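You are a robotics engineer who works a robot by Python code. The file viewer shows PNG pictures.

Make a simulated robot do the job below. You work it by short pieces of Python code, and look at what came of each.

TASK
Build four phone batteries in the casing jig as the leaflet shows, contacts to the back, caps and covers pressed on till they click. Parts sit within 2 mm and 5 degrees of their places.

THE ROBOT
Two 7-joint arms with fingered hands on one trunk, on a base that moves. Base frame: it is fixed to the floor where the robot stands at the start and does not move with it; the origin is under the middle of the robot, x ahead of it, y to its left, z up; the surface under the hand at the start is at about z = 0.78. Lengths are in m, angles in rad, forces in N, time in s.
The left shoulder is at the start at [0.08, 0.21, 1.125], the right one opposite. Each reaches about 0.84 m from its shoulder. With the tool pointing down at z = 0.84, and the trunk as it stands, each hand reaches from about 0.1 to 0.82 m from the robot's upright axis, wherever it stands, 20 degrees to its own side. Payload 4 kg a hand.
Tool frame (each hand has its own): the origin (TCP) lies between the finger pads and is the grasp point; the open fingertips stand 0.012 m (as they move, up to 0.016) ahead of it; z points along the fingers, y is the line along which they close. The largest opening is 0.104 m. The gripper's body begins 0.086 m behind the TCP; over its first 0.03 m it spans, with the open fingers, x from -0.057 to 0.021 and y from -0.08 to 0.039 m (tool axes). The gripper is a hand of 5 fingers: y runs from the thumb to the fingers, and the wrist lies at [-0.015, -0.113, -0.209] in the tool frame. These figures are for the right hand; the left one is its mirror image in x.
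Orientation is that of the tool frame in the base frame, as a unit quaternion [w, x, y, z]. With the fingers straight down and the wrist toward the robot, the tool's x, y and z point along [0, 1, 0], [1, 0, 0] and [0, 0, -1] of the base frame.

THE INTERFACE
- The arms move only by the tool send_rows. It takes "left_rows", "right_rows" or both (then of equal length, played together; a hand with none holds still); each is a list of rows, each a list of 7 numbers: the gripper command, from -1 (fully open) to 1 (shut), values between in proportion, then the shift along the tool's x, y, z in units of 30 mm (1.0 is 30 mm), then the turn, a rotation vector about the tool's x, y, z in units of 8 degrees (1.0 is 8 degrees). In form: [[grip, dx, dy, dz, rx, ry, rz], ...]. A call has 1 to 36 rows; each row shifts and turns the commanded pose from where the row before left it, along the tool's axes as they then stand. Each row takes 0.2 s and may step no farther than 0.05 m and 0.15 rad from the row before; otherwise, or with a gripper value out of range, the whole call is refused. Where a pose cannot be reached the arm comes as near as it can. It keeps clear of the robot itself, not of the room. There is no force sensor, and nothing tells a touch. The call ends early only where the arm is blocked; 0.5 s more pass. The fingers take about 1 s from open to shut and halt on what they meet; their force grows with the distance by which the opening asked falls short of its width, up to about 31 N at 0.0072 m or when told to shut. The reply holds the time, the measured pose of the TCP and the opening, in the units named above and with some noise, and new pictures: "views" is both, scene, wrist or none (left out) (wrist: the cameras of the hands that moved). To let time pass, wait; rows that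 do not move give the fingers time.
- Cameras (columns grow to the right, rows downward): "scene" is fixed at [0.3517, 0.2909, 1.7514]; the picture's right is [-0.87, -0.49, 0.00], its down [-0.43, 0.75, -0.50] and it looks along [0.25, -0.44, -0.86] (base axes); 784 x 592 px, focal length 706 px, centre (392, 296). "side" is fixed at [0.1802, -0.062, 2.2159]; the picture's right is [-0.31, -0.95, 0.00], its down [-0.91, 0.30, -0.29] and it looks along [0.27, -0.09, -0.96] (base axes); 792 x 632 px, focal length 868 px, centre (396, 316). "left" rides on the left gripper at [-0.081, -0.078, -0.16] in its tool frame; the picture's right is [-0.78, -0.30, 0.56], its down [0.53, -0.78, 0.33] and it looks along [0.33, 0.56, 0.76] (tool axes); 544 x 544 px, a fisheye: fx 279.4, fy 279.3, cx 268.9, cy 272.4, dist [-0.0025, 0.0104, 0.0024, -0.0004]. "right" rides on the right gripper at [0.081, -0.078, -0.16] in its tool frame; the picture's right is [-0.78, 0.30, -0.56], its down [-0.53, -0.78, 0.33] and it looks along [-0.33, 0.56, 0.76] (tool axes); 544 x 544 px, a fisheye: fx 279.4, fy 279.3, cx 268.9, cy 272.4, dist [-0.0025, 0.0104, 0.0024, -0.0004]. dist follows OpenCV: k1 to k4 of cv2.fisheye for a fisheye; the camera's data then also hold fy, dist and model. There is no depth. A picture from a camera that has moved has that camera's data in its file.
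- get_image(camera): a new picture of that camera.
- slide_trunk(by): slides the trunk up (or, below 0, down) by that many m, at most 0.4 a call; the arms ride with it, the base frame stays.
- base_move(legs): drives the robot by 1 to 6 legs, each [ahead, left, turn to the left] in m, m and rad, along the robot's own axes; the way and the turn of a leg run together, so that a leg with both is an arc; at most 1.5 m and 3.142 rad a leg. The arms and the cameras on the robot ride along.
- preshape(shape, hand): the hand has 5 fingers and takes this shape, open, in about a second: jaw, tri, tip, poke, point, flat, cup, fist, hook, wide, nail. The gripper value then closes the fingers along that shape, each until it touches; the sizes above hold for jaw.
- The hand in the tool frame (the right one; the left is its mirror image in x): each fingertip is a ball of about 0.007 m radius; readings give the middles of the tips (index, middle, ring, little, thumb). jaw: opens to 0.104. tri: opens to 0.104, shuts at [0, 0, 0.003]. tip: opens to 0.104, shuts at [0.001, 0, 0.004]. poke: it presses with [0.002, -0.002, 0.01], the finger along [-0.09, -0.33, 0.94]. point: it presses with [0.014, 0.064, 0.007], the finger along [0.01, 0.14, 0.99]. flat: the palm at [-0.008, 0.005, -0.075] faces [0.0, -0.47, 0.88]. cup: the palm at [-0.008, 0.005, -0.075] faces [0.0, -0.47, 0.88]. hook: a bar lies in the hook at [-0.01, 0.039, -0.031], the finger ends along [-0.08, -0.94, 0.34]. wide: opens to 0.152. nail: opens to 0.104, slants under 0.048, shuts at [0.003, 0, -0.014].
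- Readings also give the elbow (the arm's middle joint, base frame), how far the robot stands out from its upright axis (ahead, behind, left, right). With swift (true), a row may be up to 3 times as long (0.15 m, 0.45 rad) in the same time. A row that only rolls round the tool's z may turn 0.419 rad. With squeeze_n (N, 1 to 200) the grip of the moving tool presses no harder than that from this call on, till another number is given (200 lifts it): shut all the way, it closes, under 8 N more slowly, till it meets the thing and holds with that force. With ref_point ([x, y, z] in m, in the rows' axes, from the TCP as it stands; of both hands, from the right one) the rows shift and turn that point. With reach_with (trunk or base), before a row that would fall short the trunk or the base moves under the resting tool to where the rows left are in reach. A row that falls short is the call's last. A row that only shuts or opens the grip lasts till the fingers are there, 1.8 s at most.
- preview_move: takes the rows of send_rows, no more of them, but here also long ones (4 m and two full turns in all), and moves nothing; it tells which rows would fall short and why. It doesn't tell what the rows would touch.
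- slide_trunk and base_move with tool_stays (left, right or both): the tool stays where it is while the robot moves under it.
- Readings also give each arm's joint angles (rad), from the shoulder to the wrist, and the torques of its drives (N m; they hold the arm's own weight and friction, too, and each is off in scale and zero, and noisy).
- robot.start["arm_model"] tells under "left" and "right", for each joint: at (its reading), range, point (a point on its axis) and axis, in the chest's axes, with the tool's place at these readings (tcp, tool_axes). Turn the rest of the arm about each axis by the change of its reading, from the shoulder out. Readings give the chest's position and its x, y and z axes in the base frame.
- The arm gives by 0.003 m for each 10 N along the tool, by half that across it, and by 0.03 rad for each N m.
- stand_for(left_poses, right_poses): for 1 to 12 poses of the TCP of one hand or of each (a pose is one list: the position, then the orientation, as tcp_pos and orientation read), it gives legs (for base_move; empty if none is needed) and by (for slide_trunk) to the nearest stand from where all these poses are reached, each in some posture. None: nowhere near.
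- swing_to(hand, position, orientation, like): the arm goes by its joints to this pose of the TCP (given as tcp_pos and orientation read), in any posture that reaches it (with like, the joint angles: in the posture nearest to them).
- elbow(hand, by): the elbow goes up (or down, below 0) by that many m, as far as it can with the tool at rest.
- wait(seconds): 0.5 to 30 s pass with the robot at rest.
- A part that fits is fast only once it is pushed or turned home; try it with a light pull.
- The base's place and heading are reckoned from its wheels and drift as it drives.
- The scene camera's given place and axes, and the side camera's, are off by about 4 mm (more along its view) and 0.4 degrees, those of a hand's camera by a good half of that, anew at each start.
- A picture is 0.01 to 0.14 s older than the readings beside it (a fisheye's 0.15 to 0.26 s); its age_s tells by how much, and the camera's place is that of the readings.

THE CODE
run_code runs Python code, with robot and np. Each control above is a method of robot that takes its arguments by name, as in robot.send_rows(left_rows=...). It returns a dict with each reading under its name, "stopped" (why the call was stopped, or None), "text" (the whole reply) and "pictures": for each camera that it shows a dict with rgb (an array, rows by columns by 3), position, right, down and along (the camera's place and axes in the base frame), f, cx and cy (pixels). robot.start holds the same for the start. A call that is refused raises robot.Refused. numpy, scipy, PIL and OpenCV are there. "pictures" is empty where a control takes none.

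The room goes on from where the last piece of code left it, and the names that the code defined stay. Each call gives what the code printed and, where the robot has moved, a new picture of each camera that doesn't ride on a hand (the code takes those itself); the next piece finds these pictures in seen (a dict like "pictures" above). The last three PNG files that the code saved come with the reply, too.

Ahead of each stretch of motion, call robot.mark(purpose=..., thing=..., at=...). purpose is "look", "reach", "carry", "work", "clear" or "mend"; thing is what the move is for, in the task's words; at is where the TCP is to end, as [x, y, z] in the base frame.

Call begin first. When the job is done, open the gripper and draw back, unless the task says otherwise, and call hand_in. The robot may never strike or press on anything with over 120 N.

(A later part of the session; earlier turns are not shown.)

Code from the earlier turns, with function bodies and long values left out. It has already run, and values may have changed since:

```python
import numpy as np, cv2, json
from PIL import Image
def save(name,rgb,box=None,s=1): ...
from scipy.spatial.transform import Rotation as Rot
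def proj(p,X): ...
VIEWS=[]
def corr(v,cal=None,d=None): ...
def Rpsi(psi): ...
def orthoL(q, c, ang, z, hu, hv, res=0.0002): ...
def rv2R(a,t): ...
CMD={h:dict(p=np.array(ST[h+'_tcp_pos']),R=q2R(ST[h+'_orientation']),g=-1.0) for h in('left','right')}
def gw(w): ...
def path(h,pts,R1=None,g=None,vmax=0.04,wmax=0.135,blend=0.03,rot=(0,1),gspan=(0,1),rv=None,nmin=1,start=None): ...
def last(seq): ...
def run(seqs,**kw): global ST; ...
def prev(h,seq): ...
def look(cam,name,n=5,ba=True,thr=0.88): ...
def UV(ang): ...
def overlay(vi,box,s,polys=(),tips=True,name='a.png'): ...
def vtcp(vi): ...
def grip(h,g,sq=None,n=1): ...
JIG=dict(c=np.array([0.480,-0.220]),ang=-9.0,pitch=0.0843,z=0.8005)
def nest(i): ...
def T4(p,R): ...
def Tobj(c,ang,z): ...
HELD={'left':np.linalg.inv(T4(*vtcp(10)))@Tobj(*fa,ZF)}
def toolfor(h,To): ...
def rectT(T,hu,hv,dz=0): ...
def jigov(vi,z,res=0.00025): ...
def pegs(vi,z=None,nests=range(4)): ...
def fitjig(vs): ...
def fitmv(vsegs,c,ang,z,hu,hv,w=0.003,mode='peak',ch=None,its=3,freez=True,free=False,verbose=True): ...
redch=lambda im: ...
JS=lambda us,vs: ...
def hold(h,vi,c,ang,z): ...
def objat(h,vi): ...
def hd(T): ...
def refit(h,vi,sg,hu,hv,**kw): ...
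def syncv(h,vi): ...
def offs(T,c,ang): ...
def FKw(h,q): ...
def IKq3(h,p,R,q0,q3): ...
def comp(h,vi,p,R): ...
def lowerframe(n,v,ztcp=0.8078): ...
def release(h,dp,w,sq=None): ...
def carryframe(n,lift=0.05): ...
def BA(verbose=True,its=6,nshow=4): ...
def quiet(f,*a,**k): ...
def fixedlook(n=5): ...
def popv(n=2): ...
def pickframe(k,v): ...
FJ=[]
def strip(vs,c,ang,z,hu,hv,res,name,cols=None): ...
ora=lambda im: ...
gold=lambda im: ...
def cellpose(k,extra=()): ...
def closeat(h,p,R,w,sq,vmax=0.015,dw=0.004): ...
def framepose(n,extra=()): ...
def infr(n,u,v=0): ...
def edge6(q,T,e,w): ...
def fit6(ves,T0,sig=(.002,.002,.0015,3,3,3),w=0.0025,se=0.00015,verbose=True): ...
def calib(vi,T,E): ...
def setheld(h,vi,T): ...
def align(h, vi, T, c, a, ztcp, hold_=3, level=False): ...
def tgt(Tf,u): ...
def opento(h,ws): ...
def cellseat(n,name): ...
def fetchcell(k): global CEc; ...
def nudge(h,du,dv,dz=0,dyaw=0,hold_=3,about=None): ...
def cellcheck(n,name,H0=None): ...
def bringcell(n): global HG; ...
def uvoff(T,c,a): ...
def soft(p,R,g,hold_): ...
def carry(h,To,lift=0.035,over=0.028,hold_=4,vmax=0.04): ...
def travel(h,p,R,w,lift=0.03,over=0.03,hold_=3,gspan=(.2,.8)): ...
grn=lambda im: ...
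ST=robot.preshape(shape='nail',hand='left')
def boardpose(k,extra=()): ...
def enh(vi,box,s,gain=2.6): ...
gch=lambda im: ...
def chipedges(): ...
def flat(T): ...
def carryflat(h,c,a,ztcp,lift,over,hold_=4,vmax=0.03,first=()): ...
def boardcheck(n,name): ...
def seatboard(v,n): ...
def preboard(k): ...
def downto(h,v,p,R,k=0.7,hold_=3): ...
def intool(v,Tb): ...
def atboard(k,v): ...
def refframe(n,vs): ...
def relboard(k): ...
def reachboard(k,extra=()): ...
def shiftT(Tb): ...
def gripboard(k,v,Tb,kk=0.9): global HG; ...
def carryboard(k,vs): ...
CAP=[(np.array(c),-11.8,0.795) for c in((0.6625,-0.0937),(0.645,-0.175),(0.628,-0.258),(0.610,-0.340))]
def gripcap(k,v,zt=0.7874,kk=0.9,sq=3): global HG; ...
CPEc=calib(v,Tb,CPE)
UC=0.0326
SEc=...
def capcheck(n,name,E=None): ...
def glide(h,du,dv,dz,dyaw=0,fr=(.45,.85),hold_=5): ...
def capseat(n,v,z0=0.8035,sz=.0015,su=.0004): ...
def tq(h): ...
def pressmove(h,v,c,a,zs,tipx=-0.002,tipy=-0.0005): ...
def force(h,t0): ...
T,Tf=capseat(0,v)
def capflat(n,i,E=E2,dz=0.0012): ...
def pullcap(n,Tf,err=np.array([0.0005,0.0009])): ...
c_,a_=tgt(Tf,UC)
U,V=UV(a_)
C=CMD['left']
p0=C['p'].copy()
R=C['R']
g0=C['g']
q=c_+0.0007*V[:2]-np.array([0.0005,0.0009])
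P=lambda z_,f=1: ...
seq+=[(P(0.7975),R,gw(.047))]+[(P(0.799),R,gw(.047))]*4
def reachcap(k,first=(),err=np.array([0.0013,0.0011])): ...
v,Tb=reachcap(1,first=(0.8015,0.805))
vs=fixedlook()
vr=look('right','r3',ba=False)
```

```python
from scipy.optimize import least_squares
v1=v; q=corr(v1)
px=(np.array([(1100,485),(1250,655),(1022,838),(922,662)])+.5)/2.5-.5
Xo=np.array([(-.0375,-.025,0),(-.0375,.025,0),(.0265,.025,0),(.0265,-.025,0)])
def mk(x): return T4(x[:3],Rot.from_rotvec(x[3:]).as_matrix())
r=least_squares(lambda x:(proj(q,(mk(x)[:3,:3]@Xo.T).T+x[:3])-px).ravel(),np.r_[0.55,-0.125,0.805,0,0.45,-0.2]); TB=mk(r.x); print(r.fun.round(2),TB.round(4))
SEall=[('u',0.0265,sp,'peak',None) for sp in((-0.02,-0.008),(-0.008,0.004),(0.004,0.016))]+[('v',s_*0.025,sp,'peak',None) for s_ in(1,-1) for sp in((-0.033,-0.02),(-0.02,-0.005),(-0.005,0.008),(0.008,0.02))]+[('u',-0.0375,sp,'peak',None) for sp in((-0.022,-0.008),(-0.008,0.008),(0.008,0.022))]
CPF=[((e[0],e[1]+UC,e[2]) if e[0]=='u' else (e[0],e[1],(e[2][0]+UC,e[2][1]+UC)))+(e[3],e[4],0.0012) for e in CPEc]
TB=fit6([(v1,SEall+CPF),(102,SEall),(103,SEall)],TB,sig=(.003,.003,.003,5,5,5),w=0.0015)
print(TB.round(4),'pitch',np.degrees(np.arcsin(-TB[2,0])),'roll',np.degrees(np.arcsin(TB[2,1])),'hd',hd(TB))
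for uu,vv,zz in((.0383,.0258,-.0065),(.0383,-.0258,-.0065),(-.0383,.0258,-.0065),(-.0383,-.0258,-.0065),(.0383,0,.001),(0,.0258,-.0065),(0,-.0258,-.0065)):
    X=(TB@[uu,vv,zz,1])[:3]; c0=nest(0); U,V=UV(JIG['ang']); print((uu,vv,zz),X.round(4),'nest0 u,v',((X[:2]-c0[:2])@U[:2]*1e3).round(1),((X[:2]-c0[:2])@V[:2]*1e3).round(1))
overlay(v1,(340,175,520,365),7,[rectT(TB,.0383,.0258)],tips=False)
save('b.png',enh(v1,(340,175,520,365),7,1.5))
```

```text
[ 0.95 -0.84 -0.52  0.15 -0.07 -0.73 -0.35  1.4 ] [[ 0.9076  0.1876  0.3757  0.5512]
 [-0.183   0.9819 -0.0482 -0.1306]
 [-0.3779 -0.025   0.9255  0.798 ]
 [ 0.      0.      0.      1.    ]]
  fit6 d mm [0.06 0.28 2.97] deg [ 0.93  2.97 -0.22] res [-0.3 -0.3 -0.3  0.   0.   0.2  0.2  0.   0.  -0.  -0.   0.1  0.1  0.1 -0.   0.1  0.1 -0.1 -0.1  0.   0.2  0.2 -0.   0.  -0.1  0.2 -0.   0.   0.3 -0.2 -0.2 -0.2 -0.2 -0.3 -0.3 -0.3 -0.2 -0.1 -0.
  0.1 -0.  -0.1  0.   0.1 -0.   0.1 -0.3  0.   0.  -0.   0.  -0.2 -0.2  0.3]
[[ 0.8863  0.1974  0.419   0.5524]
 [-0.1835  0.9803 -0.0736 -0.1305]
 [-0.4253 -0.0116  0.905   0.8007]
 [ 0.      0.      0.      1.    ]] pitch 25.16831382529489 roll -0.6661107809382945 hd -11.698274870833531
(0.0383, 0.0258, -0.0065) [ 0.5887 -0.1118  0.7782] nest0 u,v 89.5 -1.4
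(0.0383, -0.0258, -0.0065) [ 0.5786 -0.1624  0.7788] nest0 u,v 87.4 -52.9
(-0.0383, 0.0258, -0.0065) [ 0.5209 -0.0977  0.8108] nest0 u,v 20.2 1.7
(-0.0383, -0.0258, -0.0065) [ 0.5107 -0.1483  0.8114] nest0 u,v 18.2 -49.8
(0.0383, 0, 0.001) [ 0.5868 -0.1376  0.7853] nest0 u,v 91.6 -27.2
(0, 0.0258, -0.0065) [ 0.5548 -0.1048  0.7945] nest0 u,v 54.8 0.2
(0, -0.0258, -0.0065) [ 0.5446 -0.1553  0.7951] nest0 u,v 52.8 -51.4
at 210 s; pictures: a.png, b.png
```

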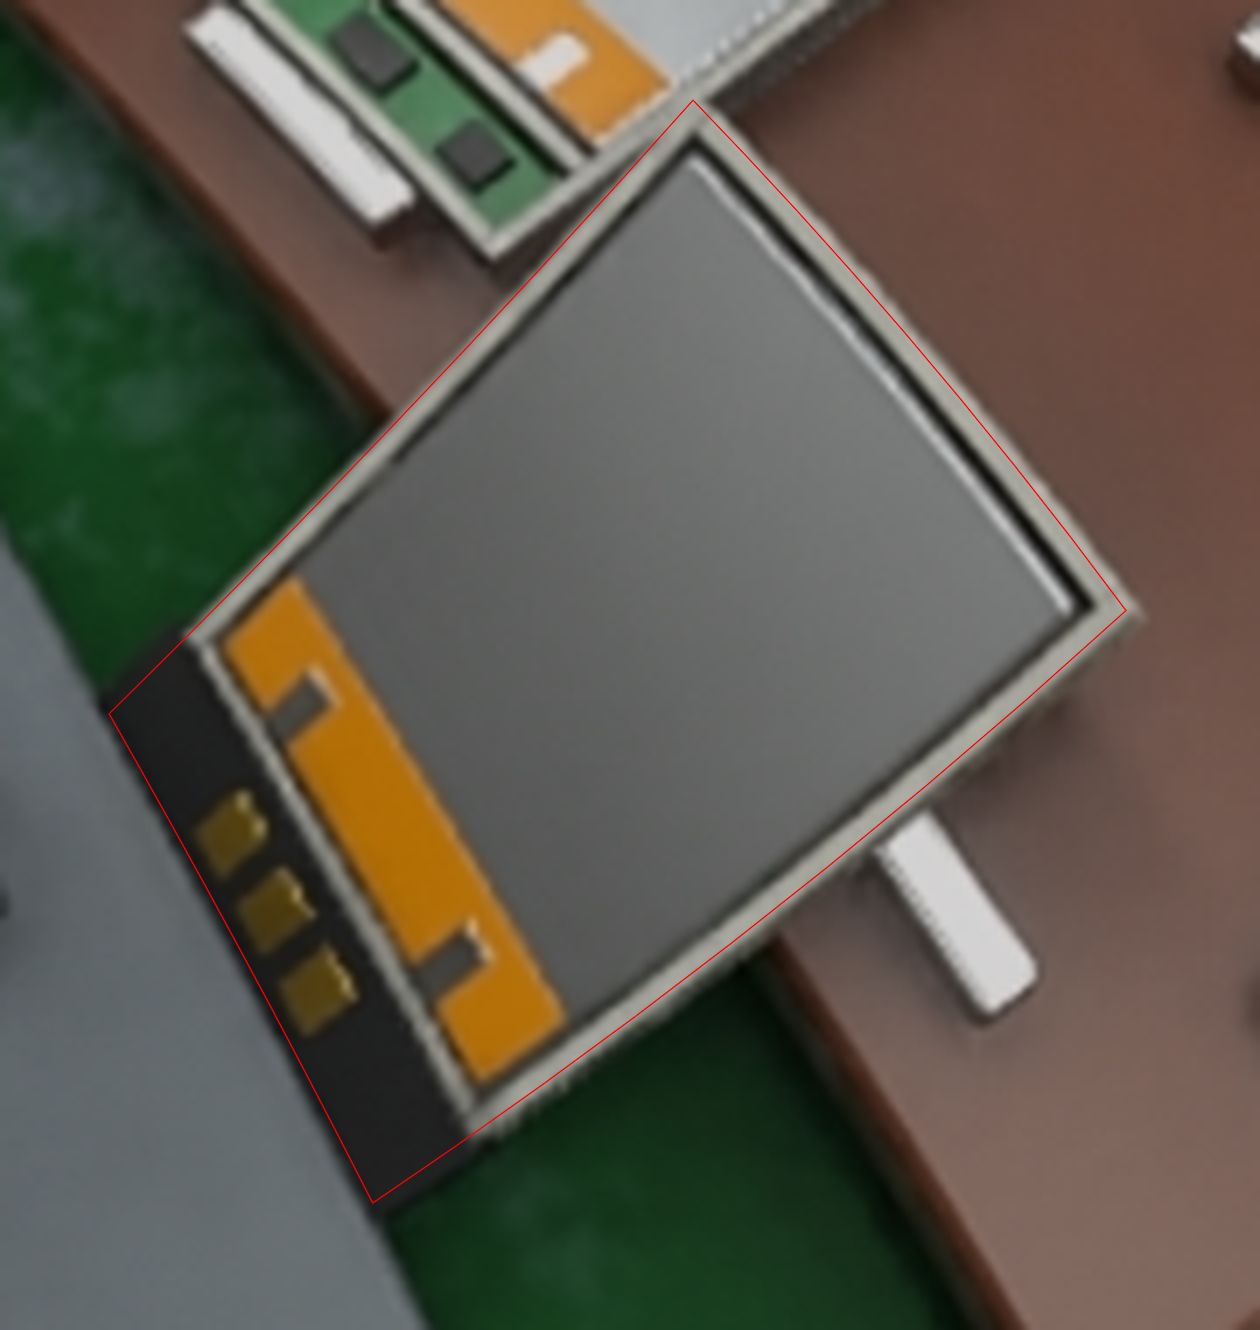

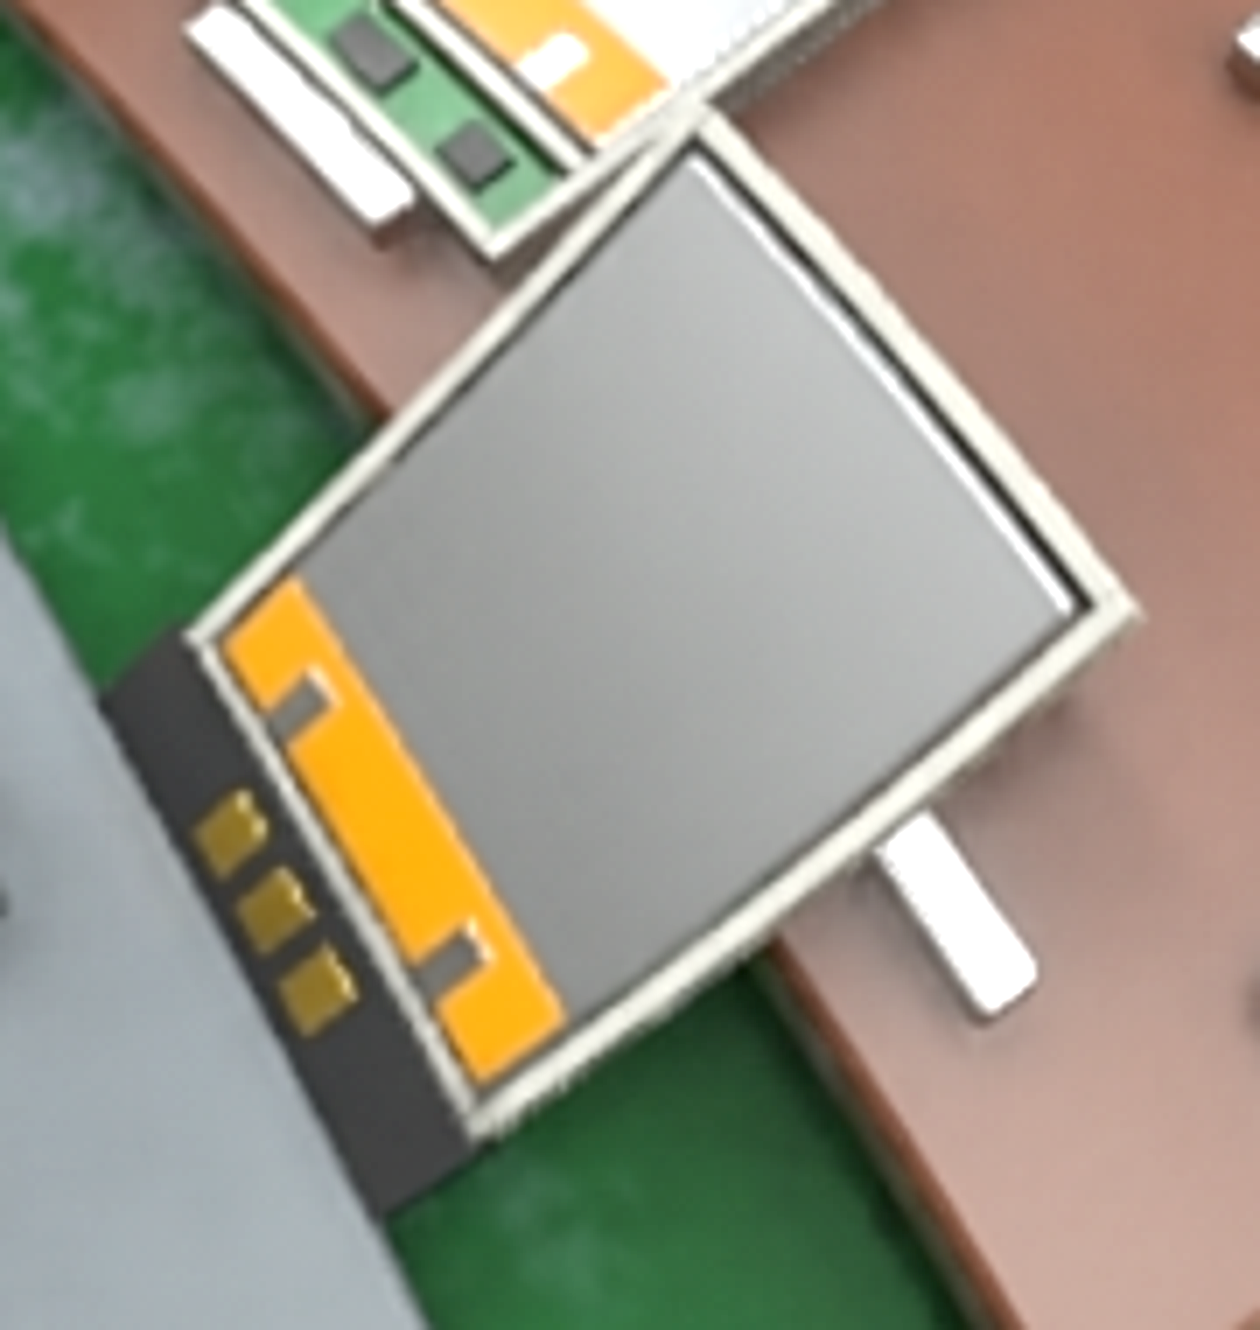

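```python
print(JIG)
c0=nest(0); U,V=UV(JIG['ang'])
save('a.png',np.hstack([orthoL(corr(i),c0[:2]+0.04*U[:2]-0.02*V[:2],JIG['ang'],0.7955,0.06,0.07,res=0.0002) for i in(101,84)]))
FL=np.diag([1,-1,-1.]); UG=0.005
def gripframe(TB,dz):  # TCP pose dz above the rim along the battery's normal
    return (TB@[UG,0.0008,dz,1])[:3],TB[:3,:3]@FL
pg,Rg=gripframe(TB,0.008); ph,_=gripframe(TB,0.032); p0=CMD['left']['p']
seq=path('left',[p0+[0,0,0.04],ph,gripframe(TB,0.014)[0]],Rg,gw(0.060),blend=0.02,rot=(.15,.85),gspan=(.2,.8))
print(len(seq),pg,ph); prev('left',seq+[(gripframe(TB,0.002)[0],Rg,gw(.06)),(gripframe(TB,-0.011)[0],Rg,gw(.06))])
print(ST['left_joint angles'],[j['range'] for j in robot.start['arm_model']['left']['joints']] if 'joints' in robot.start['arm_model']['left'] else robot.start['arm_model']['left'])
```

```text
{'c': array([ 0.4803982 , -0.22185698]), 'ang': np.float64(-9.147282469008724), 'pitch': np.float64(0.08484782892893633), 'z': np.float64(0.8003647772534628)}
7 [ 0.56036657 -0.13124695  0.80580846] [ 0.57042294 -0.13301439  0.82752817]
every row is in reach
left fingertips at the last pose, as now bent (base frame): [[0.546, -0.165, 0.792], [0.58, -0.13, 0.828], [0.599, -0.13, 0.828], [0.611, -0.132, 0.829], [0.561, -0.091, 0.792]]
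[0.469, 0.901, -1.175, 1.401, 1.332, -1.354, -0.908] {'at': [-0.5435, 1.21527, 0.29601, 1.5413, -0.53983, -2.01533, -0.07051], 'range': [[-1.8675, 1.8675], [-1.15192, 2.16421], [-2.56563, 2.56563], [0.03491, 2.56563], [-2.86234, 2.86234], [-2.00713, 2.00713], [-3.00197, 3.00197]], 'point': [[0.0766, 0.2115, 0.0701], [0.0768, 0.2114, 0.0001], [0.1491, 0.1677, -0.031], [0.3092, 0.0643, -0.1214], [0.3372, 0.0802, -0.0288], [0.4303, 0.0933, 0.1522], [0.4727, 0.0933, 0.0965]], 'axis': [[-0.0029, 0.0012, 1.0], [-0.5171, -0.8559, -0.0004], [-0.8034, 0.4852, 0.3451], [-0.4084, -0.8709, 0.2735], [-0.4567, -0.0644, -0.8873], [0.0559, -0.9975, 0.0437], [-0.6052, 0.001, 0.7961]], 'slides': [False, False, False, False, False, False, False], 'tcp': [0.5447, 0.0781, -0.0566], 'tool_axes': [[0.0002, 1.0, -0.0011], [1.0, -0.0002, 0.0042], [0.0042, -0.0011, -1.0]], 'A': array([[-0.00289999,  0.00119999,  0.99999508],
       [-0.51711102, -0.85591824, -0.00040001],
       [-0.80341422,  0.48520859,  0.34510611],
       [-0.40838783, -0.87087404,  0.27349185],
       [-0.45669462, -0.06439924, -0.88728956],
       [ 0.05589886, -0.99747968,  0.04369911],
       [-0.60518691,  0.00099998,  0.79608278]]), 'P': array([[ 0.0766,  0.2115,  0.0701],
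       [ 0.0768,  0.2114,  0.0001],
       [ 0.1491,  0.1677, -0.031 ],
       [ 0.3092,  0.0643, -0.1214],
       [ 0.3372,  0.0802, -0.0288],
       [ 0.4303,  0.0933,  0.1522],
       [ 0.4727,  0.0933,  0.0965]])}
at 210 s; pictures: scene, side, a.png
```

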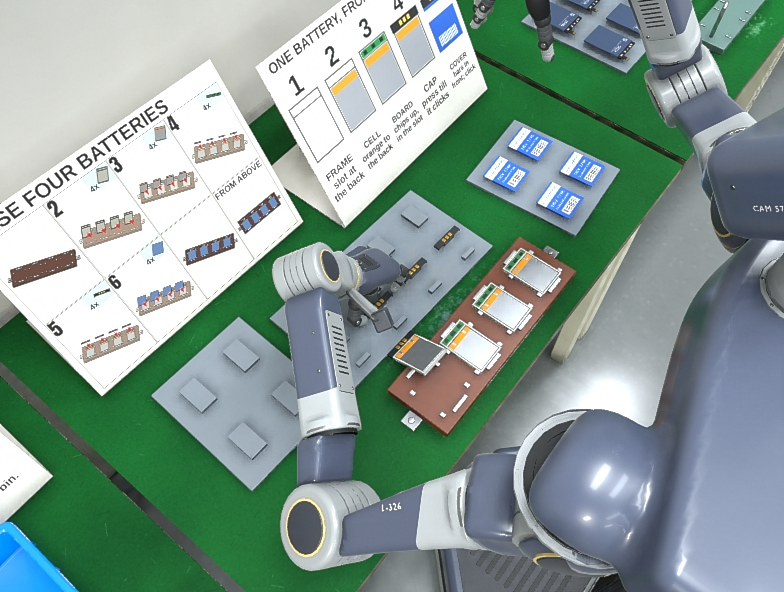

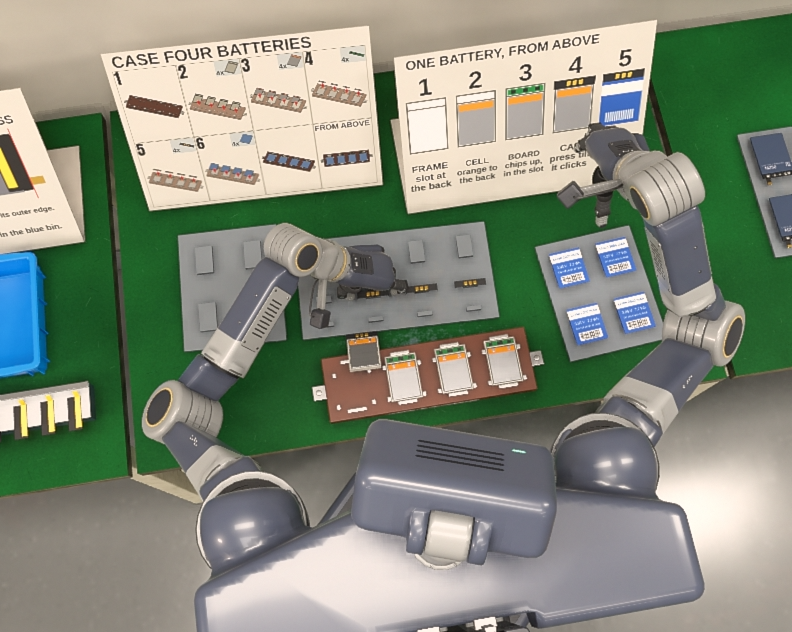

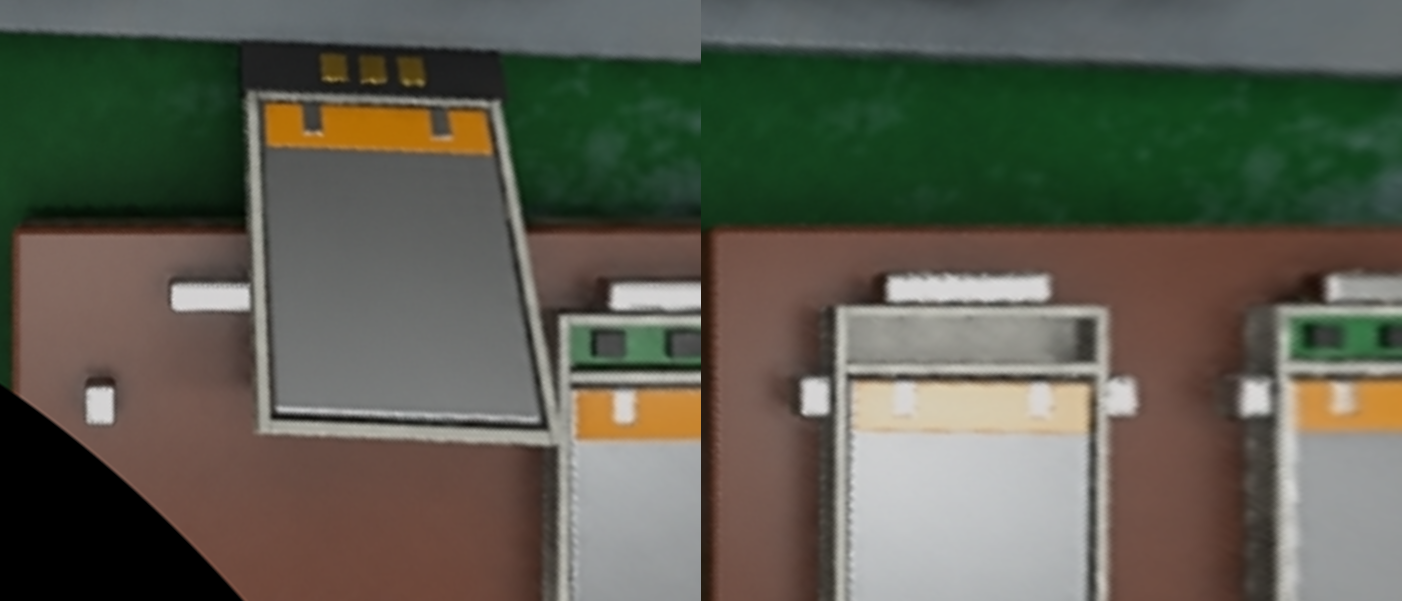

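```python
robot.mark(purpose='mend',thing='battery 1',at=[float(x) for x in gripframe(TB,-0.009)[0]])
seq=path('left',[p0+[0,0,0.042],ph,gripframe(TB,0.016)[0]],Rg,gw(0.059),blend=0.02,rot=(.15,.85),gspan=(.2,.8),vmax=0.025,wmax=0.1)
seq+=[(gripframe(TB,d_)[0],Rg,gw(0.059)) for d_ in(0.012,0.0095,0.008,0.008,0.008,0.008,0.008)]
run({'left':seq})
v=look('left','preBat')
TB=fit6([(v,SEall+CPF),(101,SEall+CPF),(102,SEall),(103,SEall)],TB,sig=(.002,.002,.002,3,3,3),w=0.0015)
print(TB.round(4),'pitch',np.degrees(np.arcsin(-TB[2,0])),'roll',np.degrees(np.arcsin(TB[2,1])),'hd',hd(TB))
M=np.linalg.inv(TB)@T4(*vtcp(v)); print('tcp in battery',(M[:3,3]*1e3).round(2),np.degrees(Rot.from_matrix(M[:3,:3]@FL).as_rotvec()).round(2),ST['left_fingertips'])
overlay(v,(205,215,405,415),6,[rectT(TB,.0383,.0258)])
```

```text
left t 212.8 p [ 0.5612 -0.1301  0.8054] yaw -101.31 err mm [ 0.9  1.1 -0.4] deg [-0.17  0.28  0.07] w 0.0601 stop None
105 preBat 73 0.09 [ 0.6 -0.6  0.7 -0.2  0.3  0.8]
  fit6 d mm [-0.43  0.05  1.  ] deg [ 0.08 -0.15  0.01] res [-0.2 -0.2 -0.1 -0.  -0.   0.  -0.1 -0.1 -0.2 -0.1 -0.1  0.  -0.1  0.1 -0.2 -0.  -0.2 -0.2 -0.3 -0.1  0.4  0.3  0.2  0.2  0.1  0.3 -0.3 -0.3 -0.3  0.   0.1  0.2  0.2  0.2  0.2  0.1  0.1  0.3  0.3
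  0.3  0.1  0.3  0.2  0.   0.1  0.1  0.1  0.1 -0.2 -0.  -0.1  0.1 -0.2 -0.1  0.1 -0.1 -0.1 -0.1 -0.  -0.1 -0.1 -0.1 -0.  -0.1 -0.   0.  -0.2 -0.3 -0.1  0.2 -0.1  0.1 -0.3  0.1  0.1 -0.  -0.  -0.2
 -0.2  0.3]
[[ 0.8874  0.1979  0.4164  0.5525]
 [-0.1836  0.9802 -0.0746 -0.1305]
 [-0.4229 -0.0103  0.9061  0.8018]
 [ 0.      0.      0.      1.    ]] pitch 25.019285511717424 roll -0.5880238438492131 hd -11.68888042924407
tcp in battery [6.84 1.65 6.3 ] [-0.35  0.35 -0.07] [[0.0, 0.0368, -0.0047], [0.0075, -0.0043, -0.0469], [0.0248, -0.0069, -0.0559], [0.0367, -0.0076, -0.0624], [-0.0007, -0.0386, -0.0055]]
at 213 s; pictures: scene, side, a.png
```

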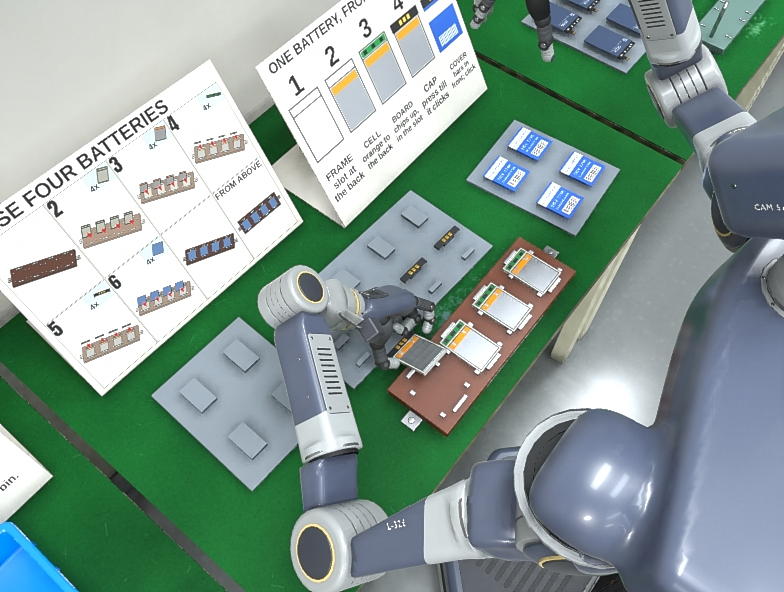

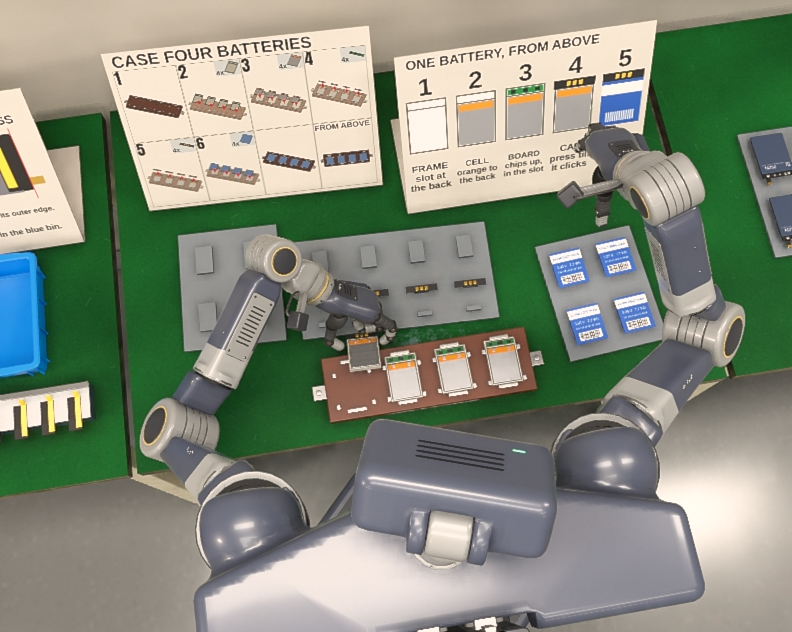

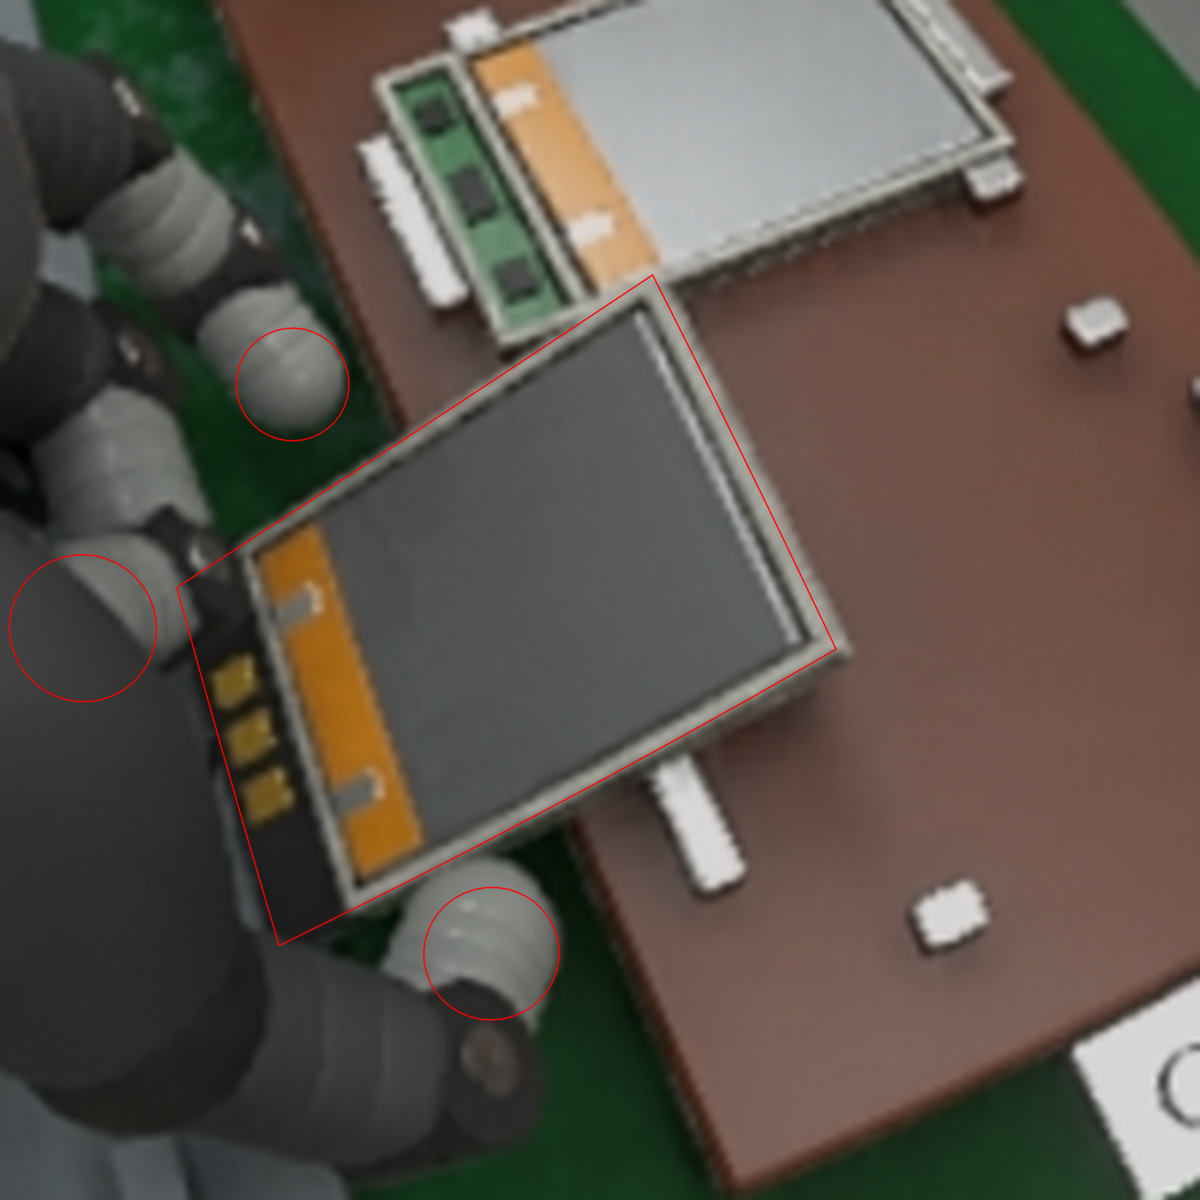

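```python
C=CMD['left']; pm,Rm=vtcp(v); er=(pm-C['p'])*0.8; Rg=TB[:3,:3]@FL
G=lambda dz:(TB@[0.009,0.0008,dz,1])[:3]-er
seq=[(G(z_),Rg,gw(w_)) for z_,w_ in((.003,.0595),(-.001,.0595),(-.004,.0595),(-.006,.0595),(-.008,.056),(-.010,.056),(-.011,.0525),(-.011,.049),(-.011,.043),(-.011,.043),(-.011,.043),(-.011,.043))]
run({'left':seq},squeeze_n=10)
v=look('left','gripBat')
SEh=[e for e in SEall if not(e[0]=='v' and e[2][1]>0)]
TB2=fit6([(v,SEh+CPF)],TB,sig=(.001,.0015,.0008,2,2,2),w=0.0018)
M=np.linalg.inv(TB2)@T4(*vtcp(v)); print('tcp in battery',(M[:3,3]*1e3).round(2),np.degrees(Rot.from_matrix(M[:3,:3]@FL).as_rotvec()).round(2),ST['left_fingertips'])
overlay(v,(205,215,405,415),6,[rectT(TB2,.0383,.0258)])
```

```text
left t 215.8 p [ 0.5553 -0.1306  0.7883] yaw -101.25 err mm [ 0.2  0.5 -0.7] deg [0.07 0.13 0.16] w 0.0541 stop None
106 gripBat 66 0.1 [ 0.4 -1.3  1.4 -0.1  0.3  0.1]
  fit6 d mm [ 0.25 -0.4   0.07] deg [ 0.02 -0.15  0.13] res [ 0.2 -0.2 -0.  -0.   0.  -0.   0.  -0.1  0.   0.1]
tcp in battery [  8.38   0.98 -11.06] [-0.09  0.19 -0.01] [[0.0005, 0.0307, -0.0097], [0.0083, -0.0025, -0.0577], [0.0248, -0.0063, -0.0643], [0.0365, -0.0066, -0.0706], [-0.0012, -0.0318, -0.0101]]
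at 216 s; pictures: scene, side, a.png
```

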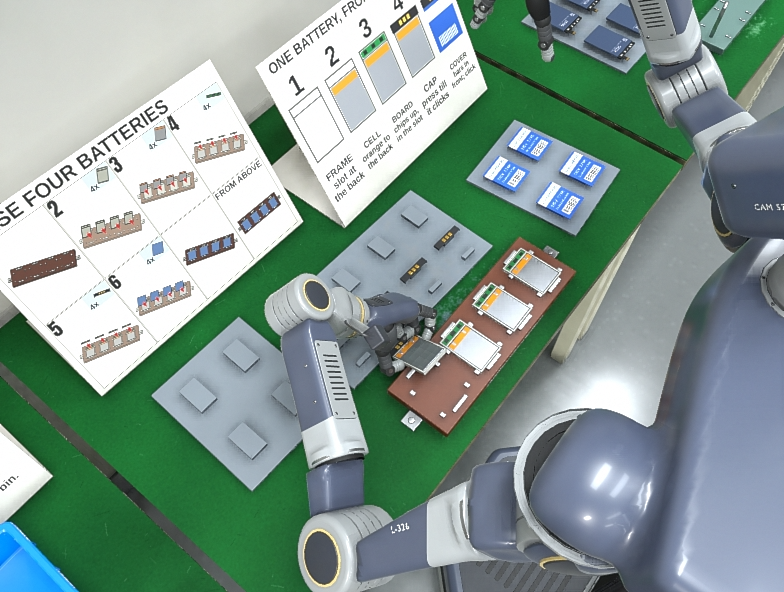

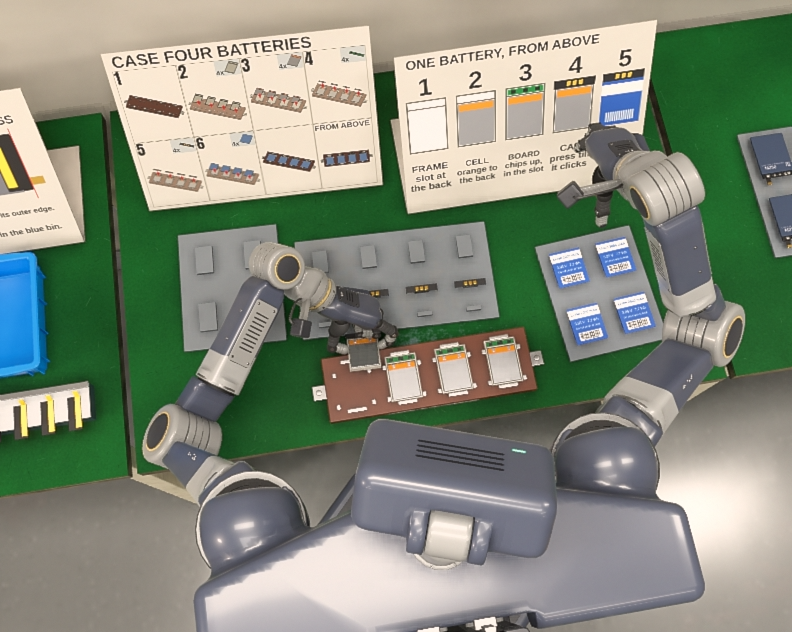

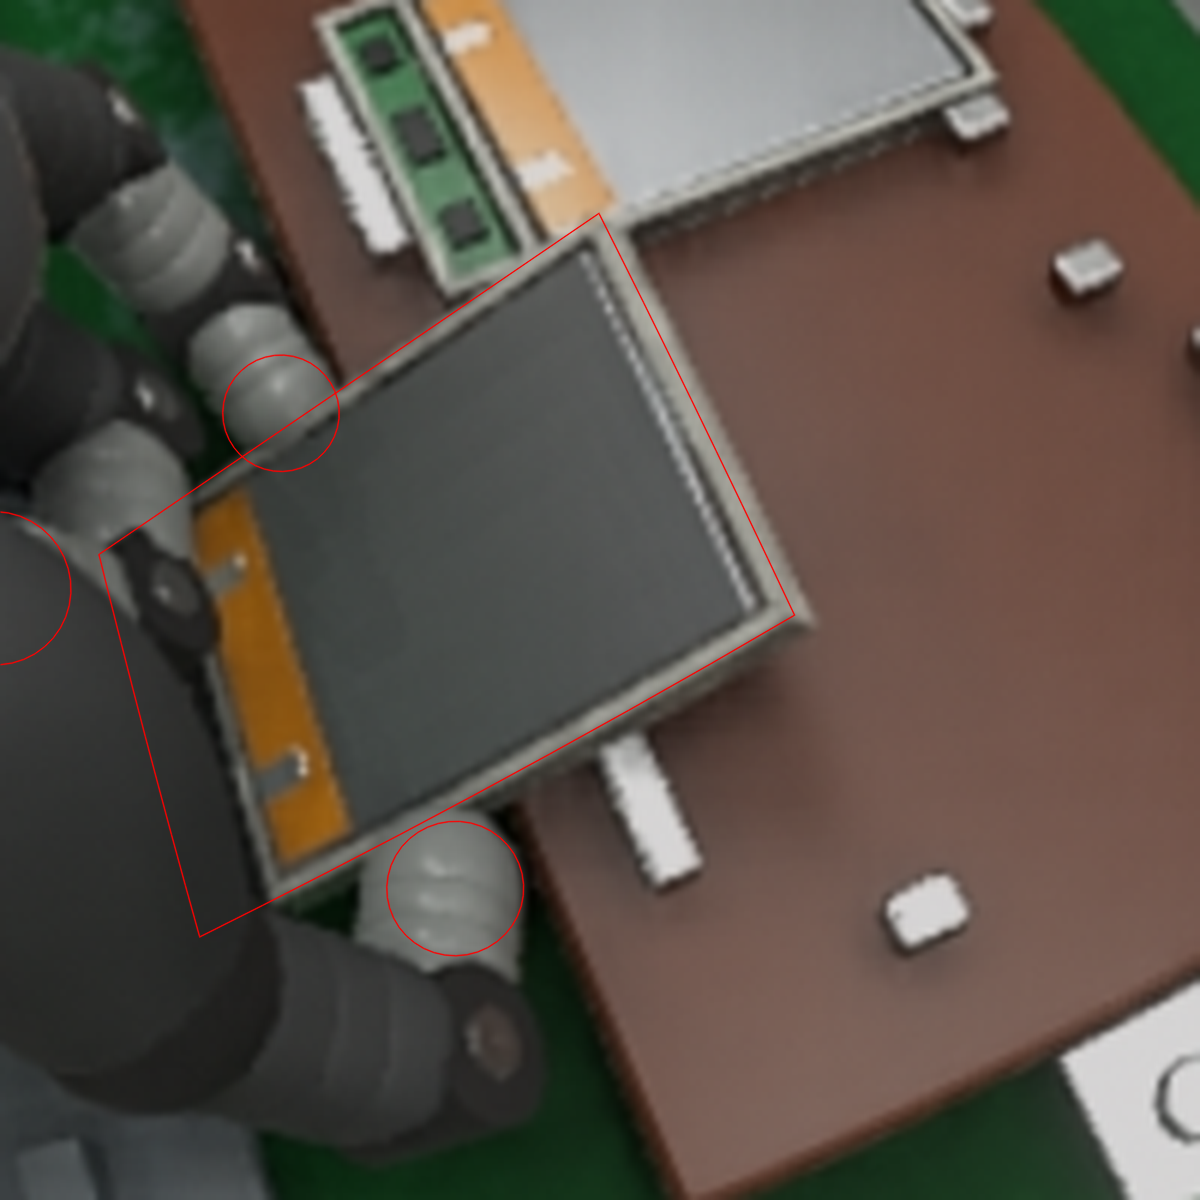

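```python
HB=np.linalg.inv(T4(*vtcp(v)))@TB2; HELD['left']=HB
c0=nest(0); robot.mark(purpose='mend',thing='battery 1',at=[float(c0[0])+0.008,float(c0[1]),0.795])
C=CMD['left']; p=C['p'].copy()
run({'left':[(p+[0,0,z_],C['R'],C['g']) for z_ in(.0015,.004,.007,.010,.012,.012,.012,.012)]})
v=look('left','liftBat')
TB3=fit6([(v,SEh)],T4(*vtcp(v))@HB,sig=(.001,.001,.001,2,6,2),w=0.003)
print('pitch',np.degrees(np.arcsin(-TB3[2,0])),TB3[:3,3],ST['left_fingertips'])
overlay(v,(205,215,405,415),6,[rectT(TB3,.0383,.0258)])
```

```text
left t 217.5 p [ 0.5557 -0.1303  0.8013] yaw -101.31 err mm [0.6 0.7 0.3] deg [0.01 0.01 0.11] w 0.0539 stop None
107 liftBat 68 0.1 [0.3 0.2 0.6 0.1 0.5 0.8]
  fit6 d mm [-0.63 -0.21 -1.65] deg [ 0.2   2.4  -1.05] res [-0.1 -0.   0.1 -0.1  0.3 -0.2  0.2  0.  -0.1]
pitch 27.22259887216999 [ 0.55137625 -0.13060804  0.81266871] [[0.0005, 0.0307, -0.0097], [0.0081, -0.0011, -0.0601], [0.025, -0.0049, -0.065], [0.0375, -0.0067, -0.0698], [0.0006, -0.0319, -0.01]]
at 218 s; pictures: scene, side, a.png
```

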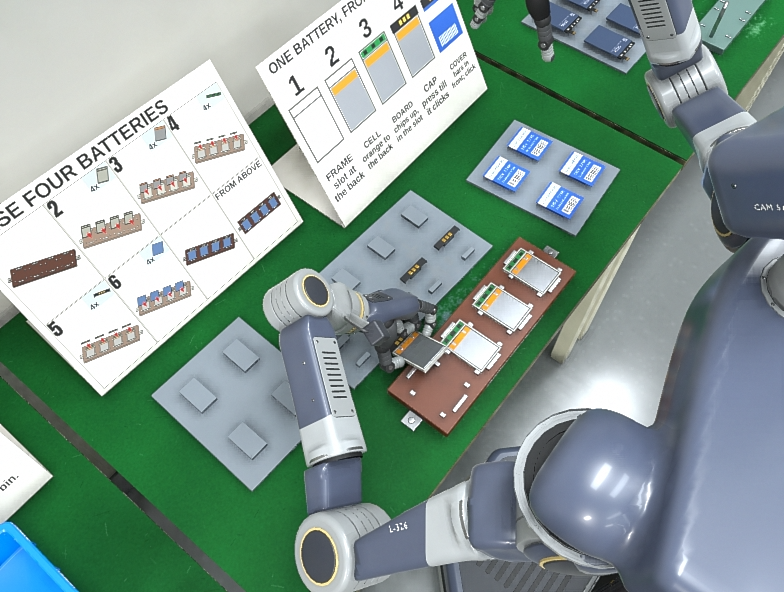

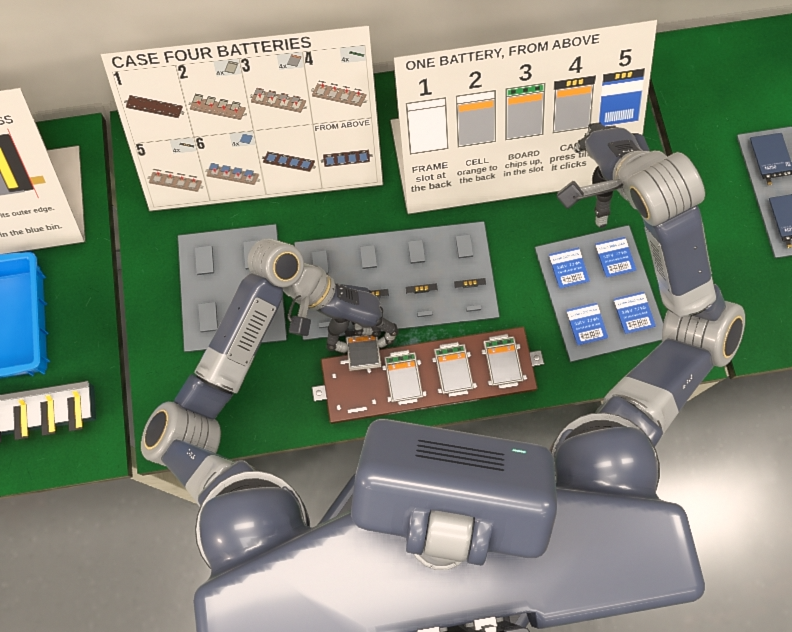

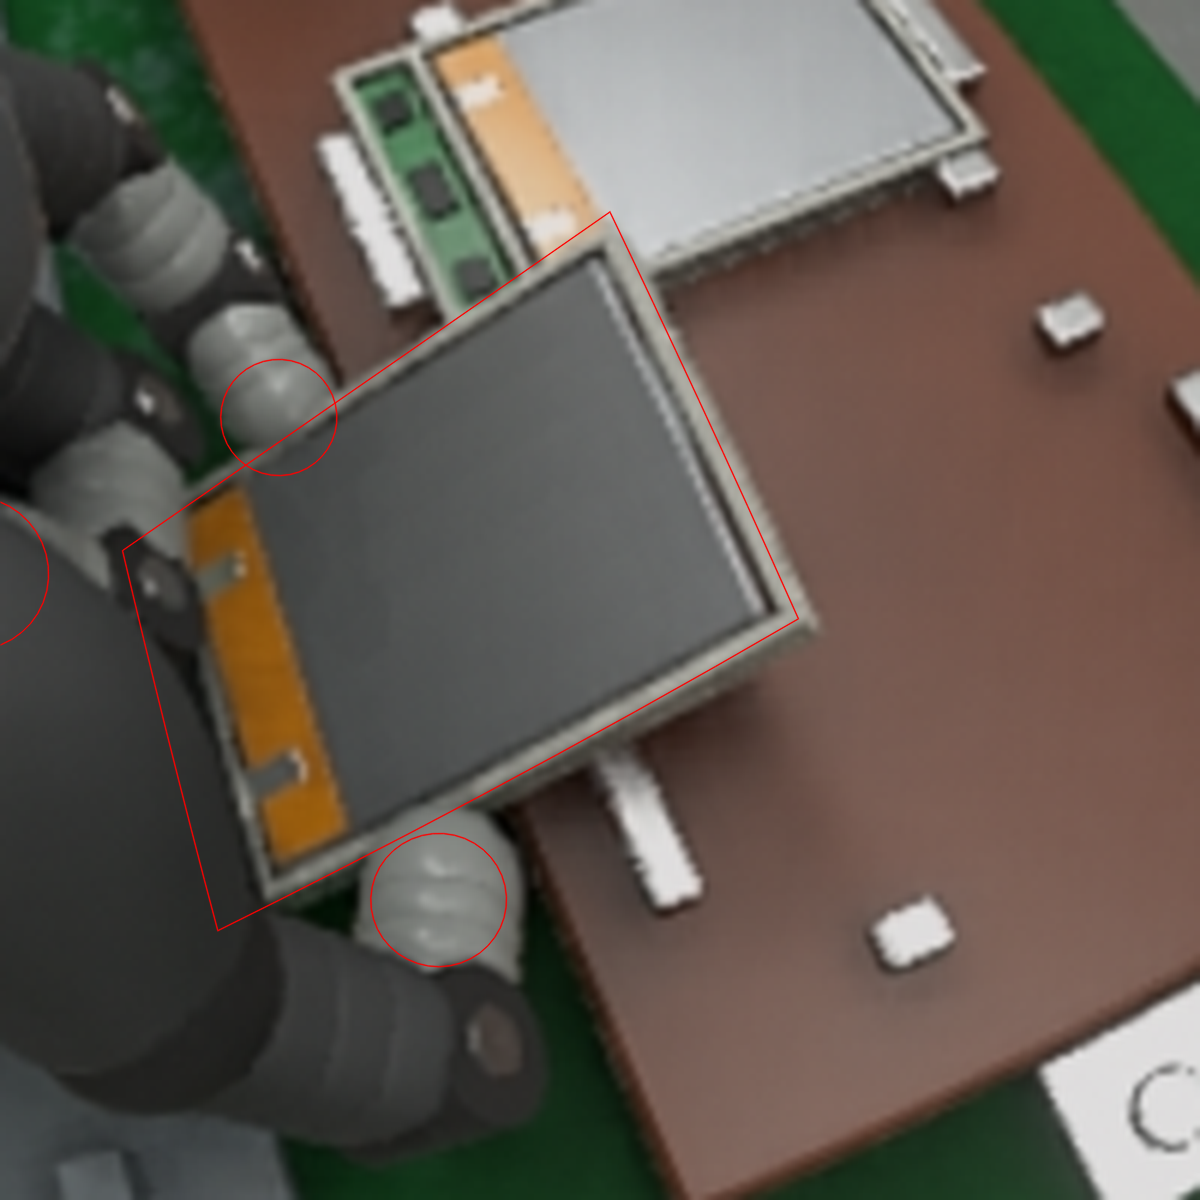

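```python
SEh=[e for e in SEall if not(e[0]=='v' and e[2][0]>-0.01) and not (e[0]=='u' and e[1]>0 and e[2][0]<-0.01)]+[('v',0.025,(0.012,0.024),'peak',None),('v',0.025,(-0.005,0.004),'peak',None)]
SEhc=calib(106,TB2,SEh)
def aboutpinch(T,deg): 
    P=T4([0.0084,0,-0.0015],np.eye(3)); return T@P@T4([0,0,0],rv2R([0,1,0],np.radians(deg)))@np.linalg.inv(P)
def score(vi,T,E):
    q=corr(vi); o=[edge6(q,T,e,0.002) for e in E]; return np.mean([min(abs(a),0.001) if ok else 0.001 for a,ok,_ in o])*1e3
def batfit(v,extra=(),rng=np.arange(-14,4,1.)):
    T0=T4(*vtcp(v))@HB; sc=[score(v,aboutpinch(T0,d),SEhc) for d in rng]; d=rng[np.argmin(sc)]; print('  best sag',d,np.round(sc,2))
    T=fit6([(v,SEhc)]+[(i,SEall) for i in extra],aboutpinch(T0,d),sig=(.0005,.0005,.0004,1,1.5,1),w=0.0012); print('  pitch',np.degrees(np.arcsin(-T[2,0])).round(2),'roll',np.degrees(np.arcsin(T[2,1])).round(2),T[:3,3].round(4)); return T
vs=fixedlook()
TB3=batfit(v,vs); overlay(v,(205,215,405,415),6,[rectT(TB3,.0383,.0258),rectT(TB3@T4([0.0265,0,0],np.eye(3)),.0008,.0258)])
```

```text
best sag -3.0 [0.87 0.83 0.78 0.75 0.78 0.73 0.67 0.6  0.49 0.36 0.22 0.11 0.23 0.39 0.55 0.7  0.81 0.86]
  fit6 d mm [0.02 0.11 0.31] deg [ 0.26  0.25 -0.02] res [ 0.   0.1 -0.  -0.1  0.  -0.   0.   0.1  0.  -0.   0.   0.1 -0.4 -0.1 -0.2 -0.1 -0.   0.2 -0.1  0.  -0.2  0.  -0.1  0.  -0.1 -0.1  0.3  0.2 -0.1  0.3  0.1  0.2  0.2  0.5 -0.4 -0.1  0. ]
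  pitch 22.08 roll -0.27 [ 0.5526 -0.1305  0.8138]
at 218 s; pictures: a.png
```

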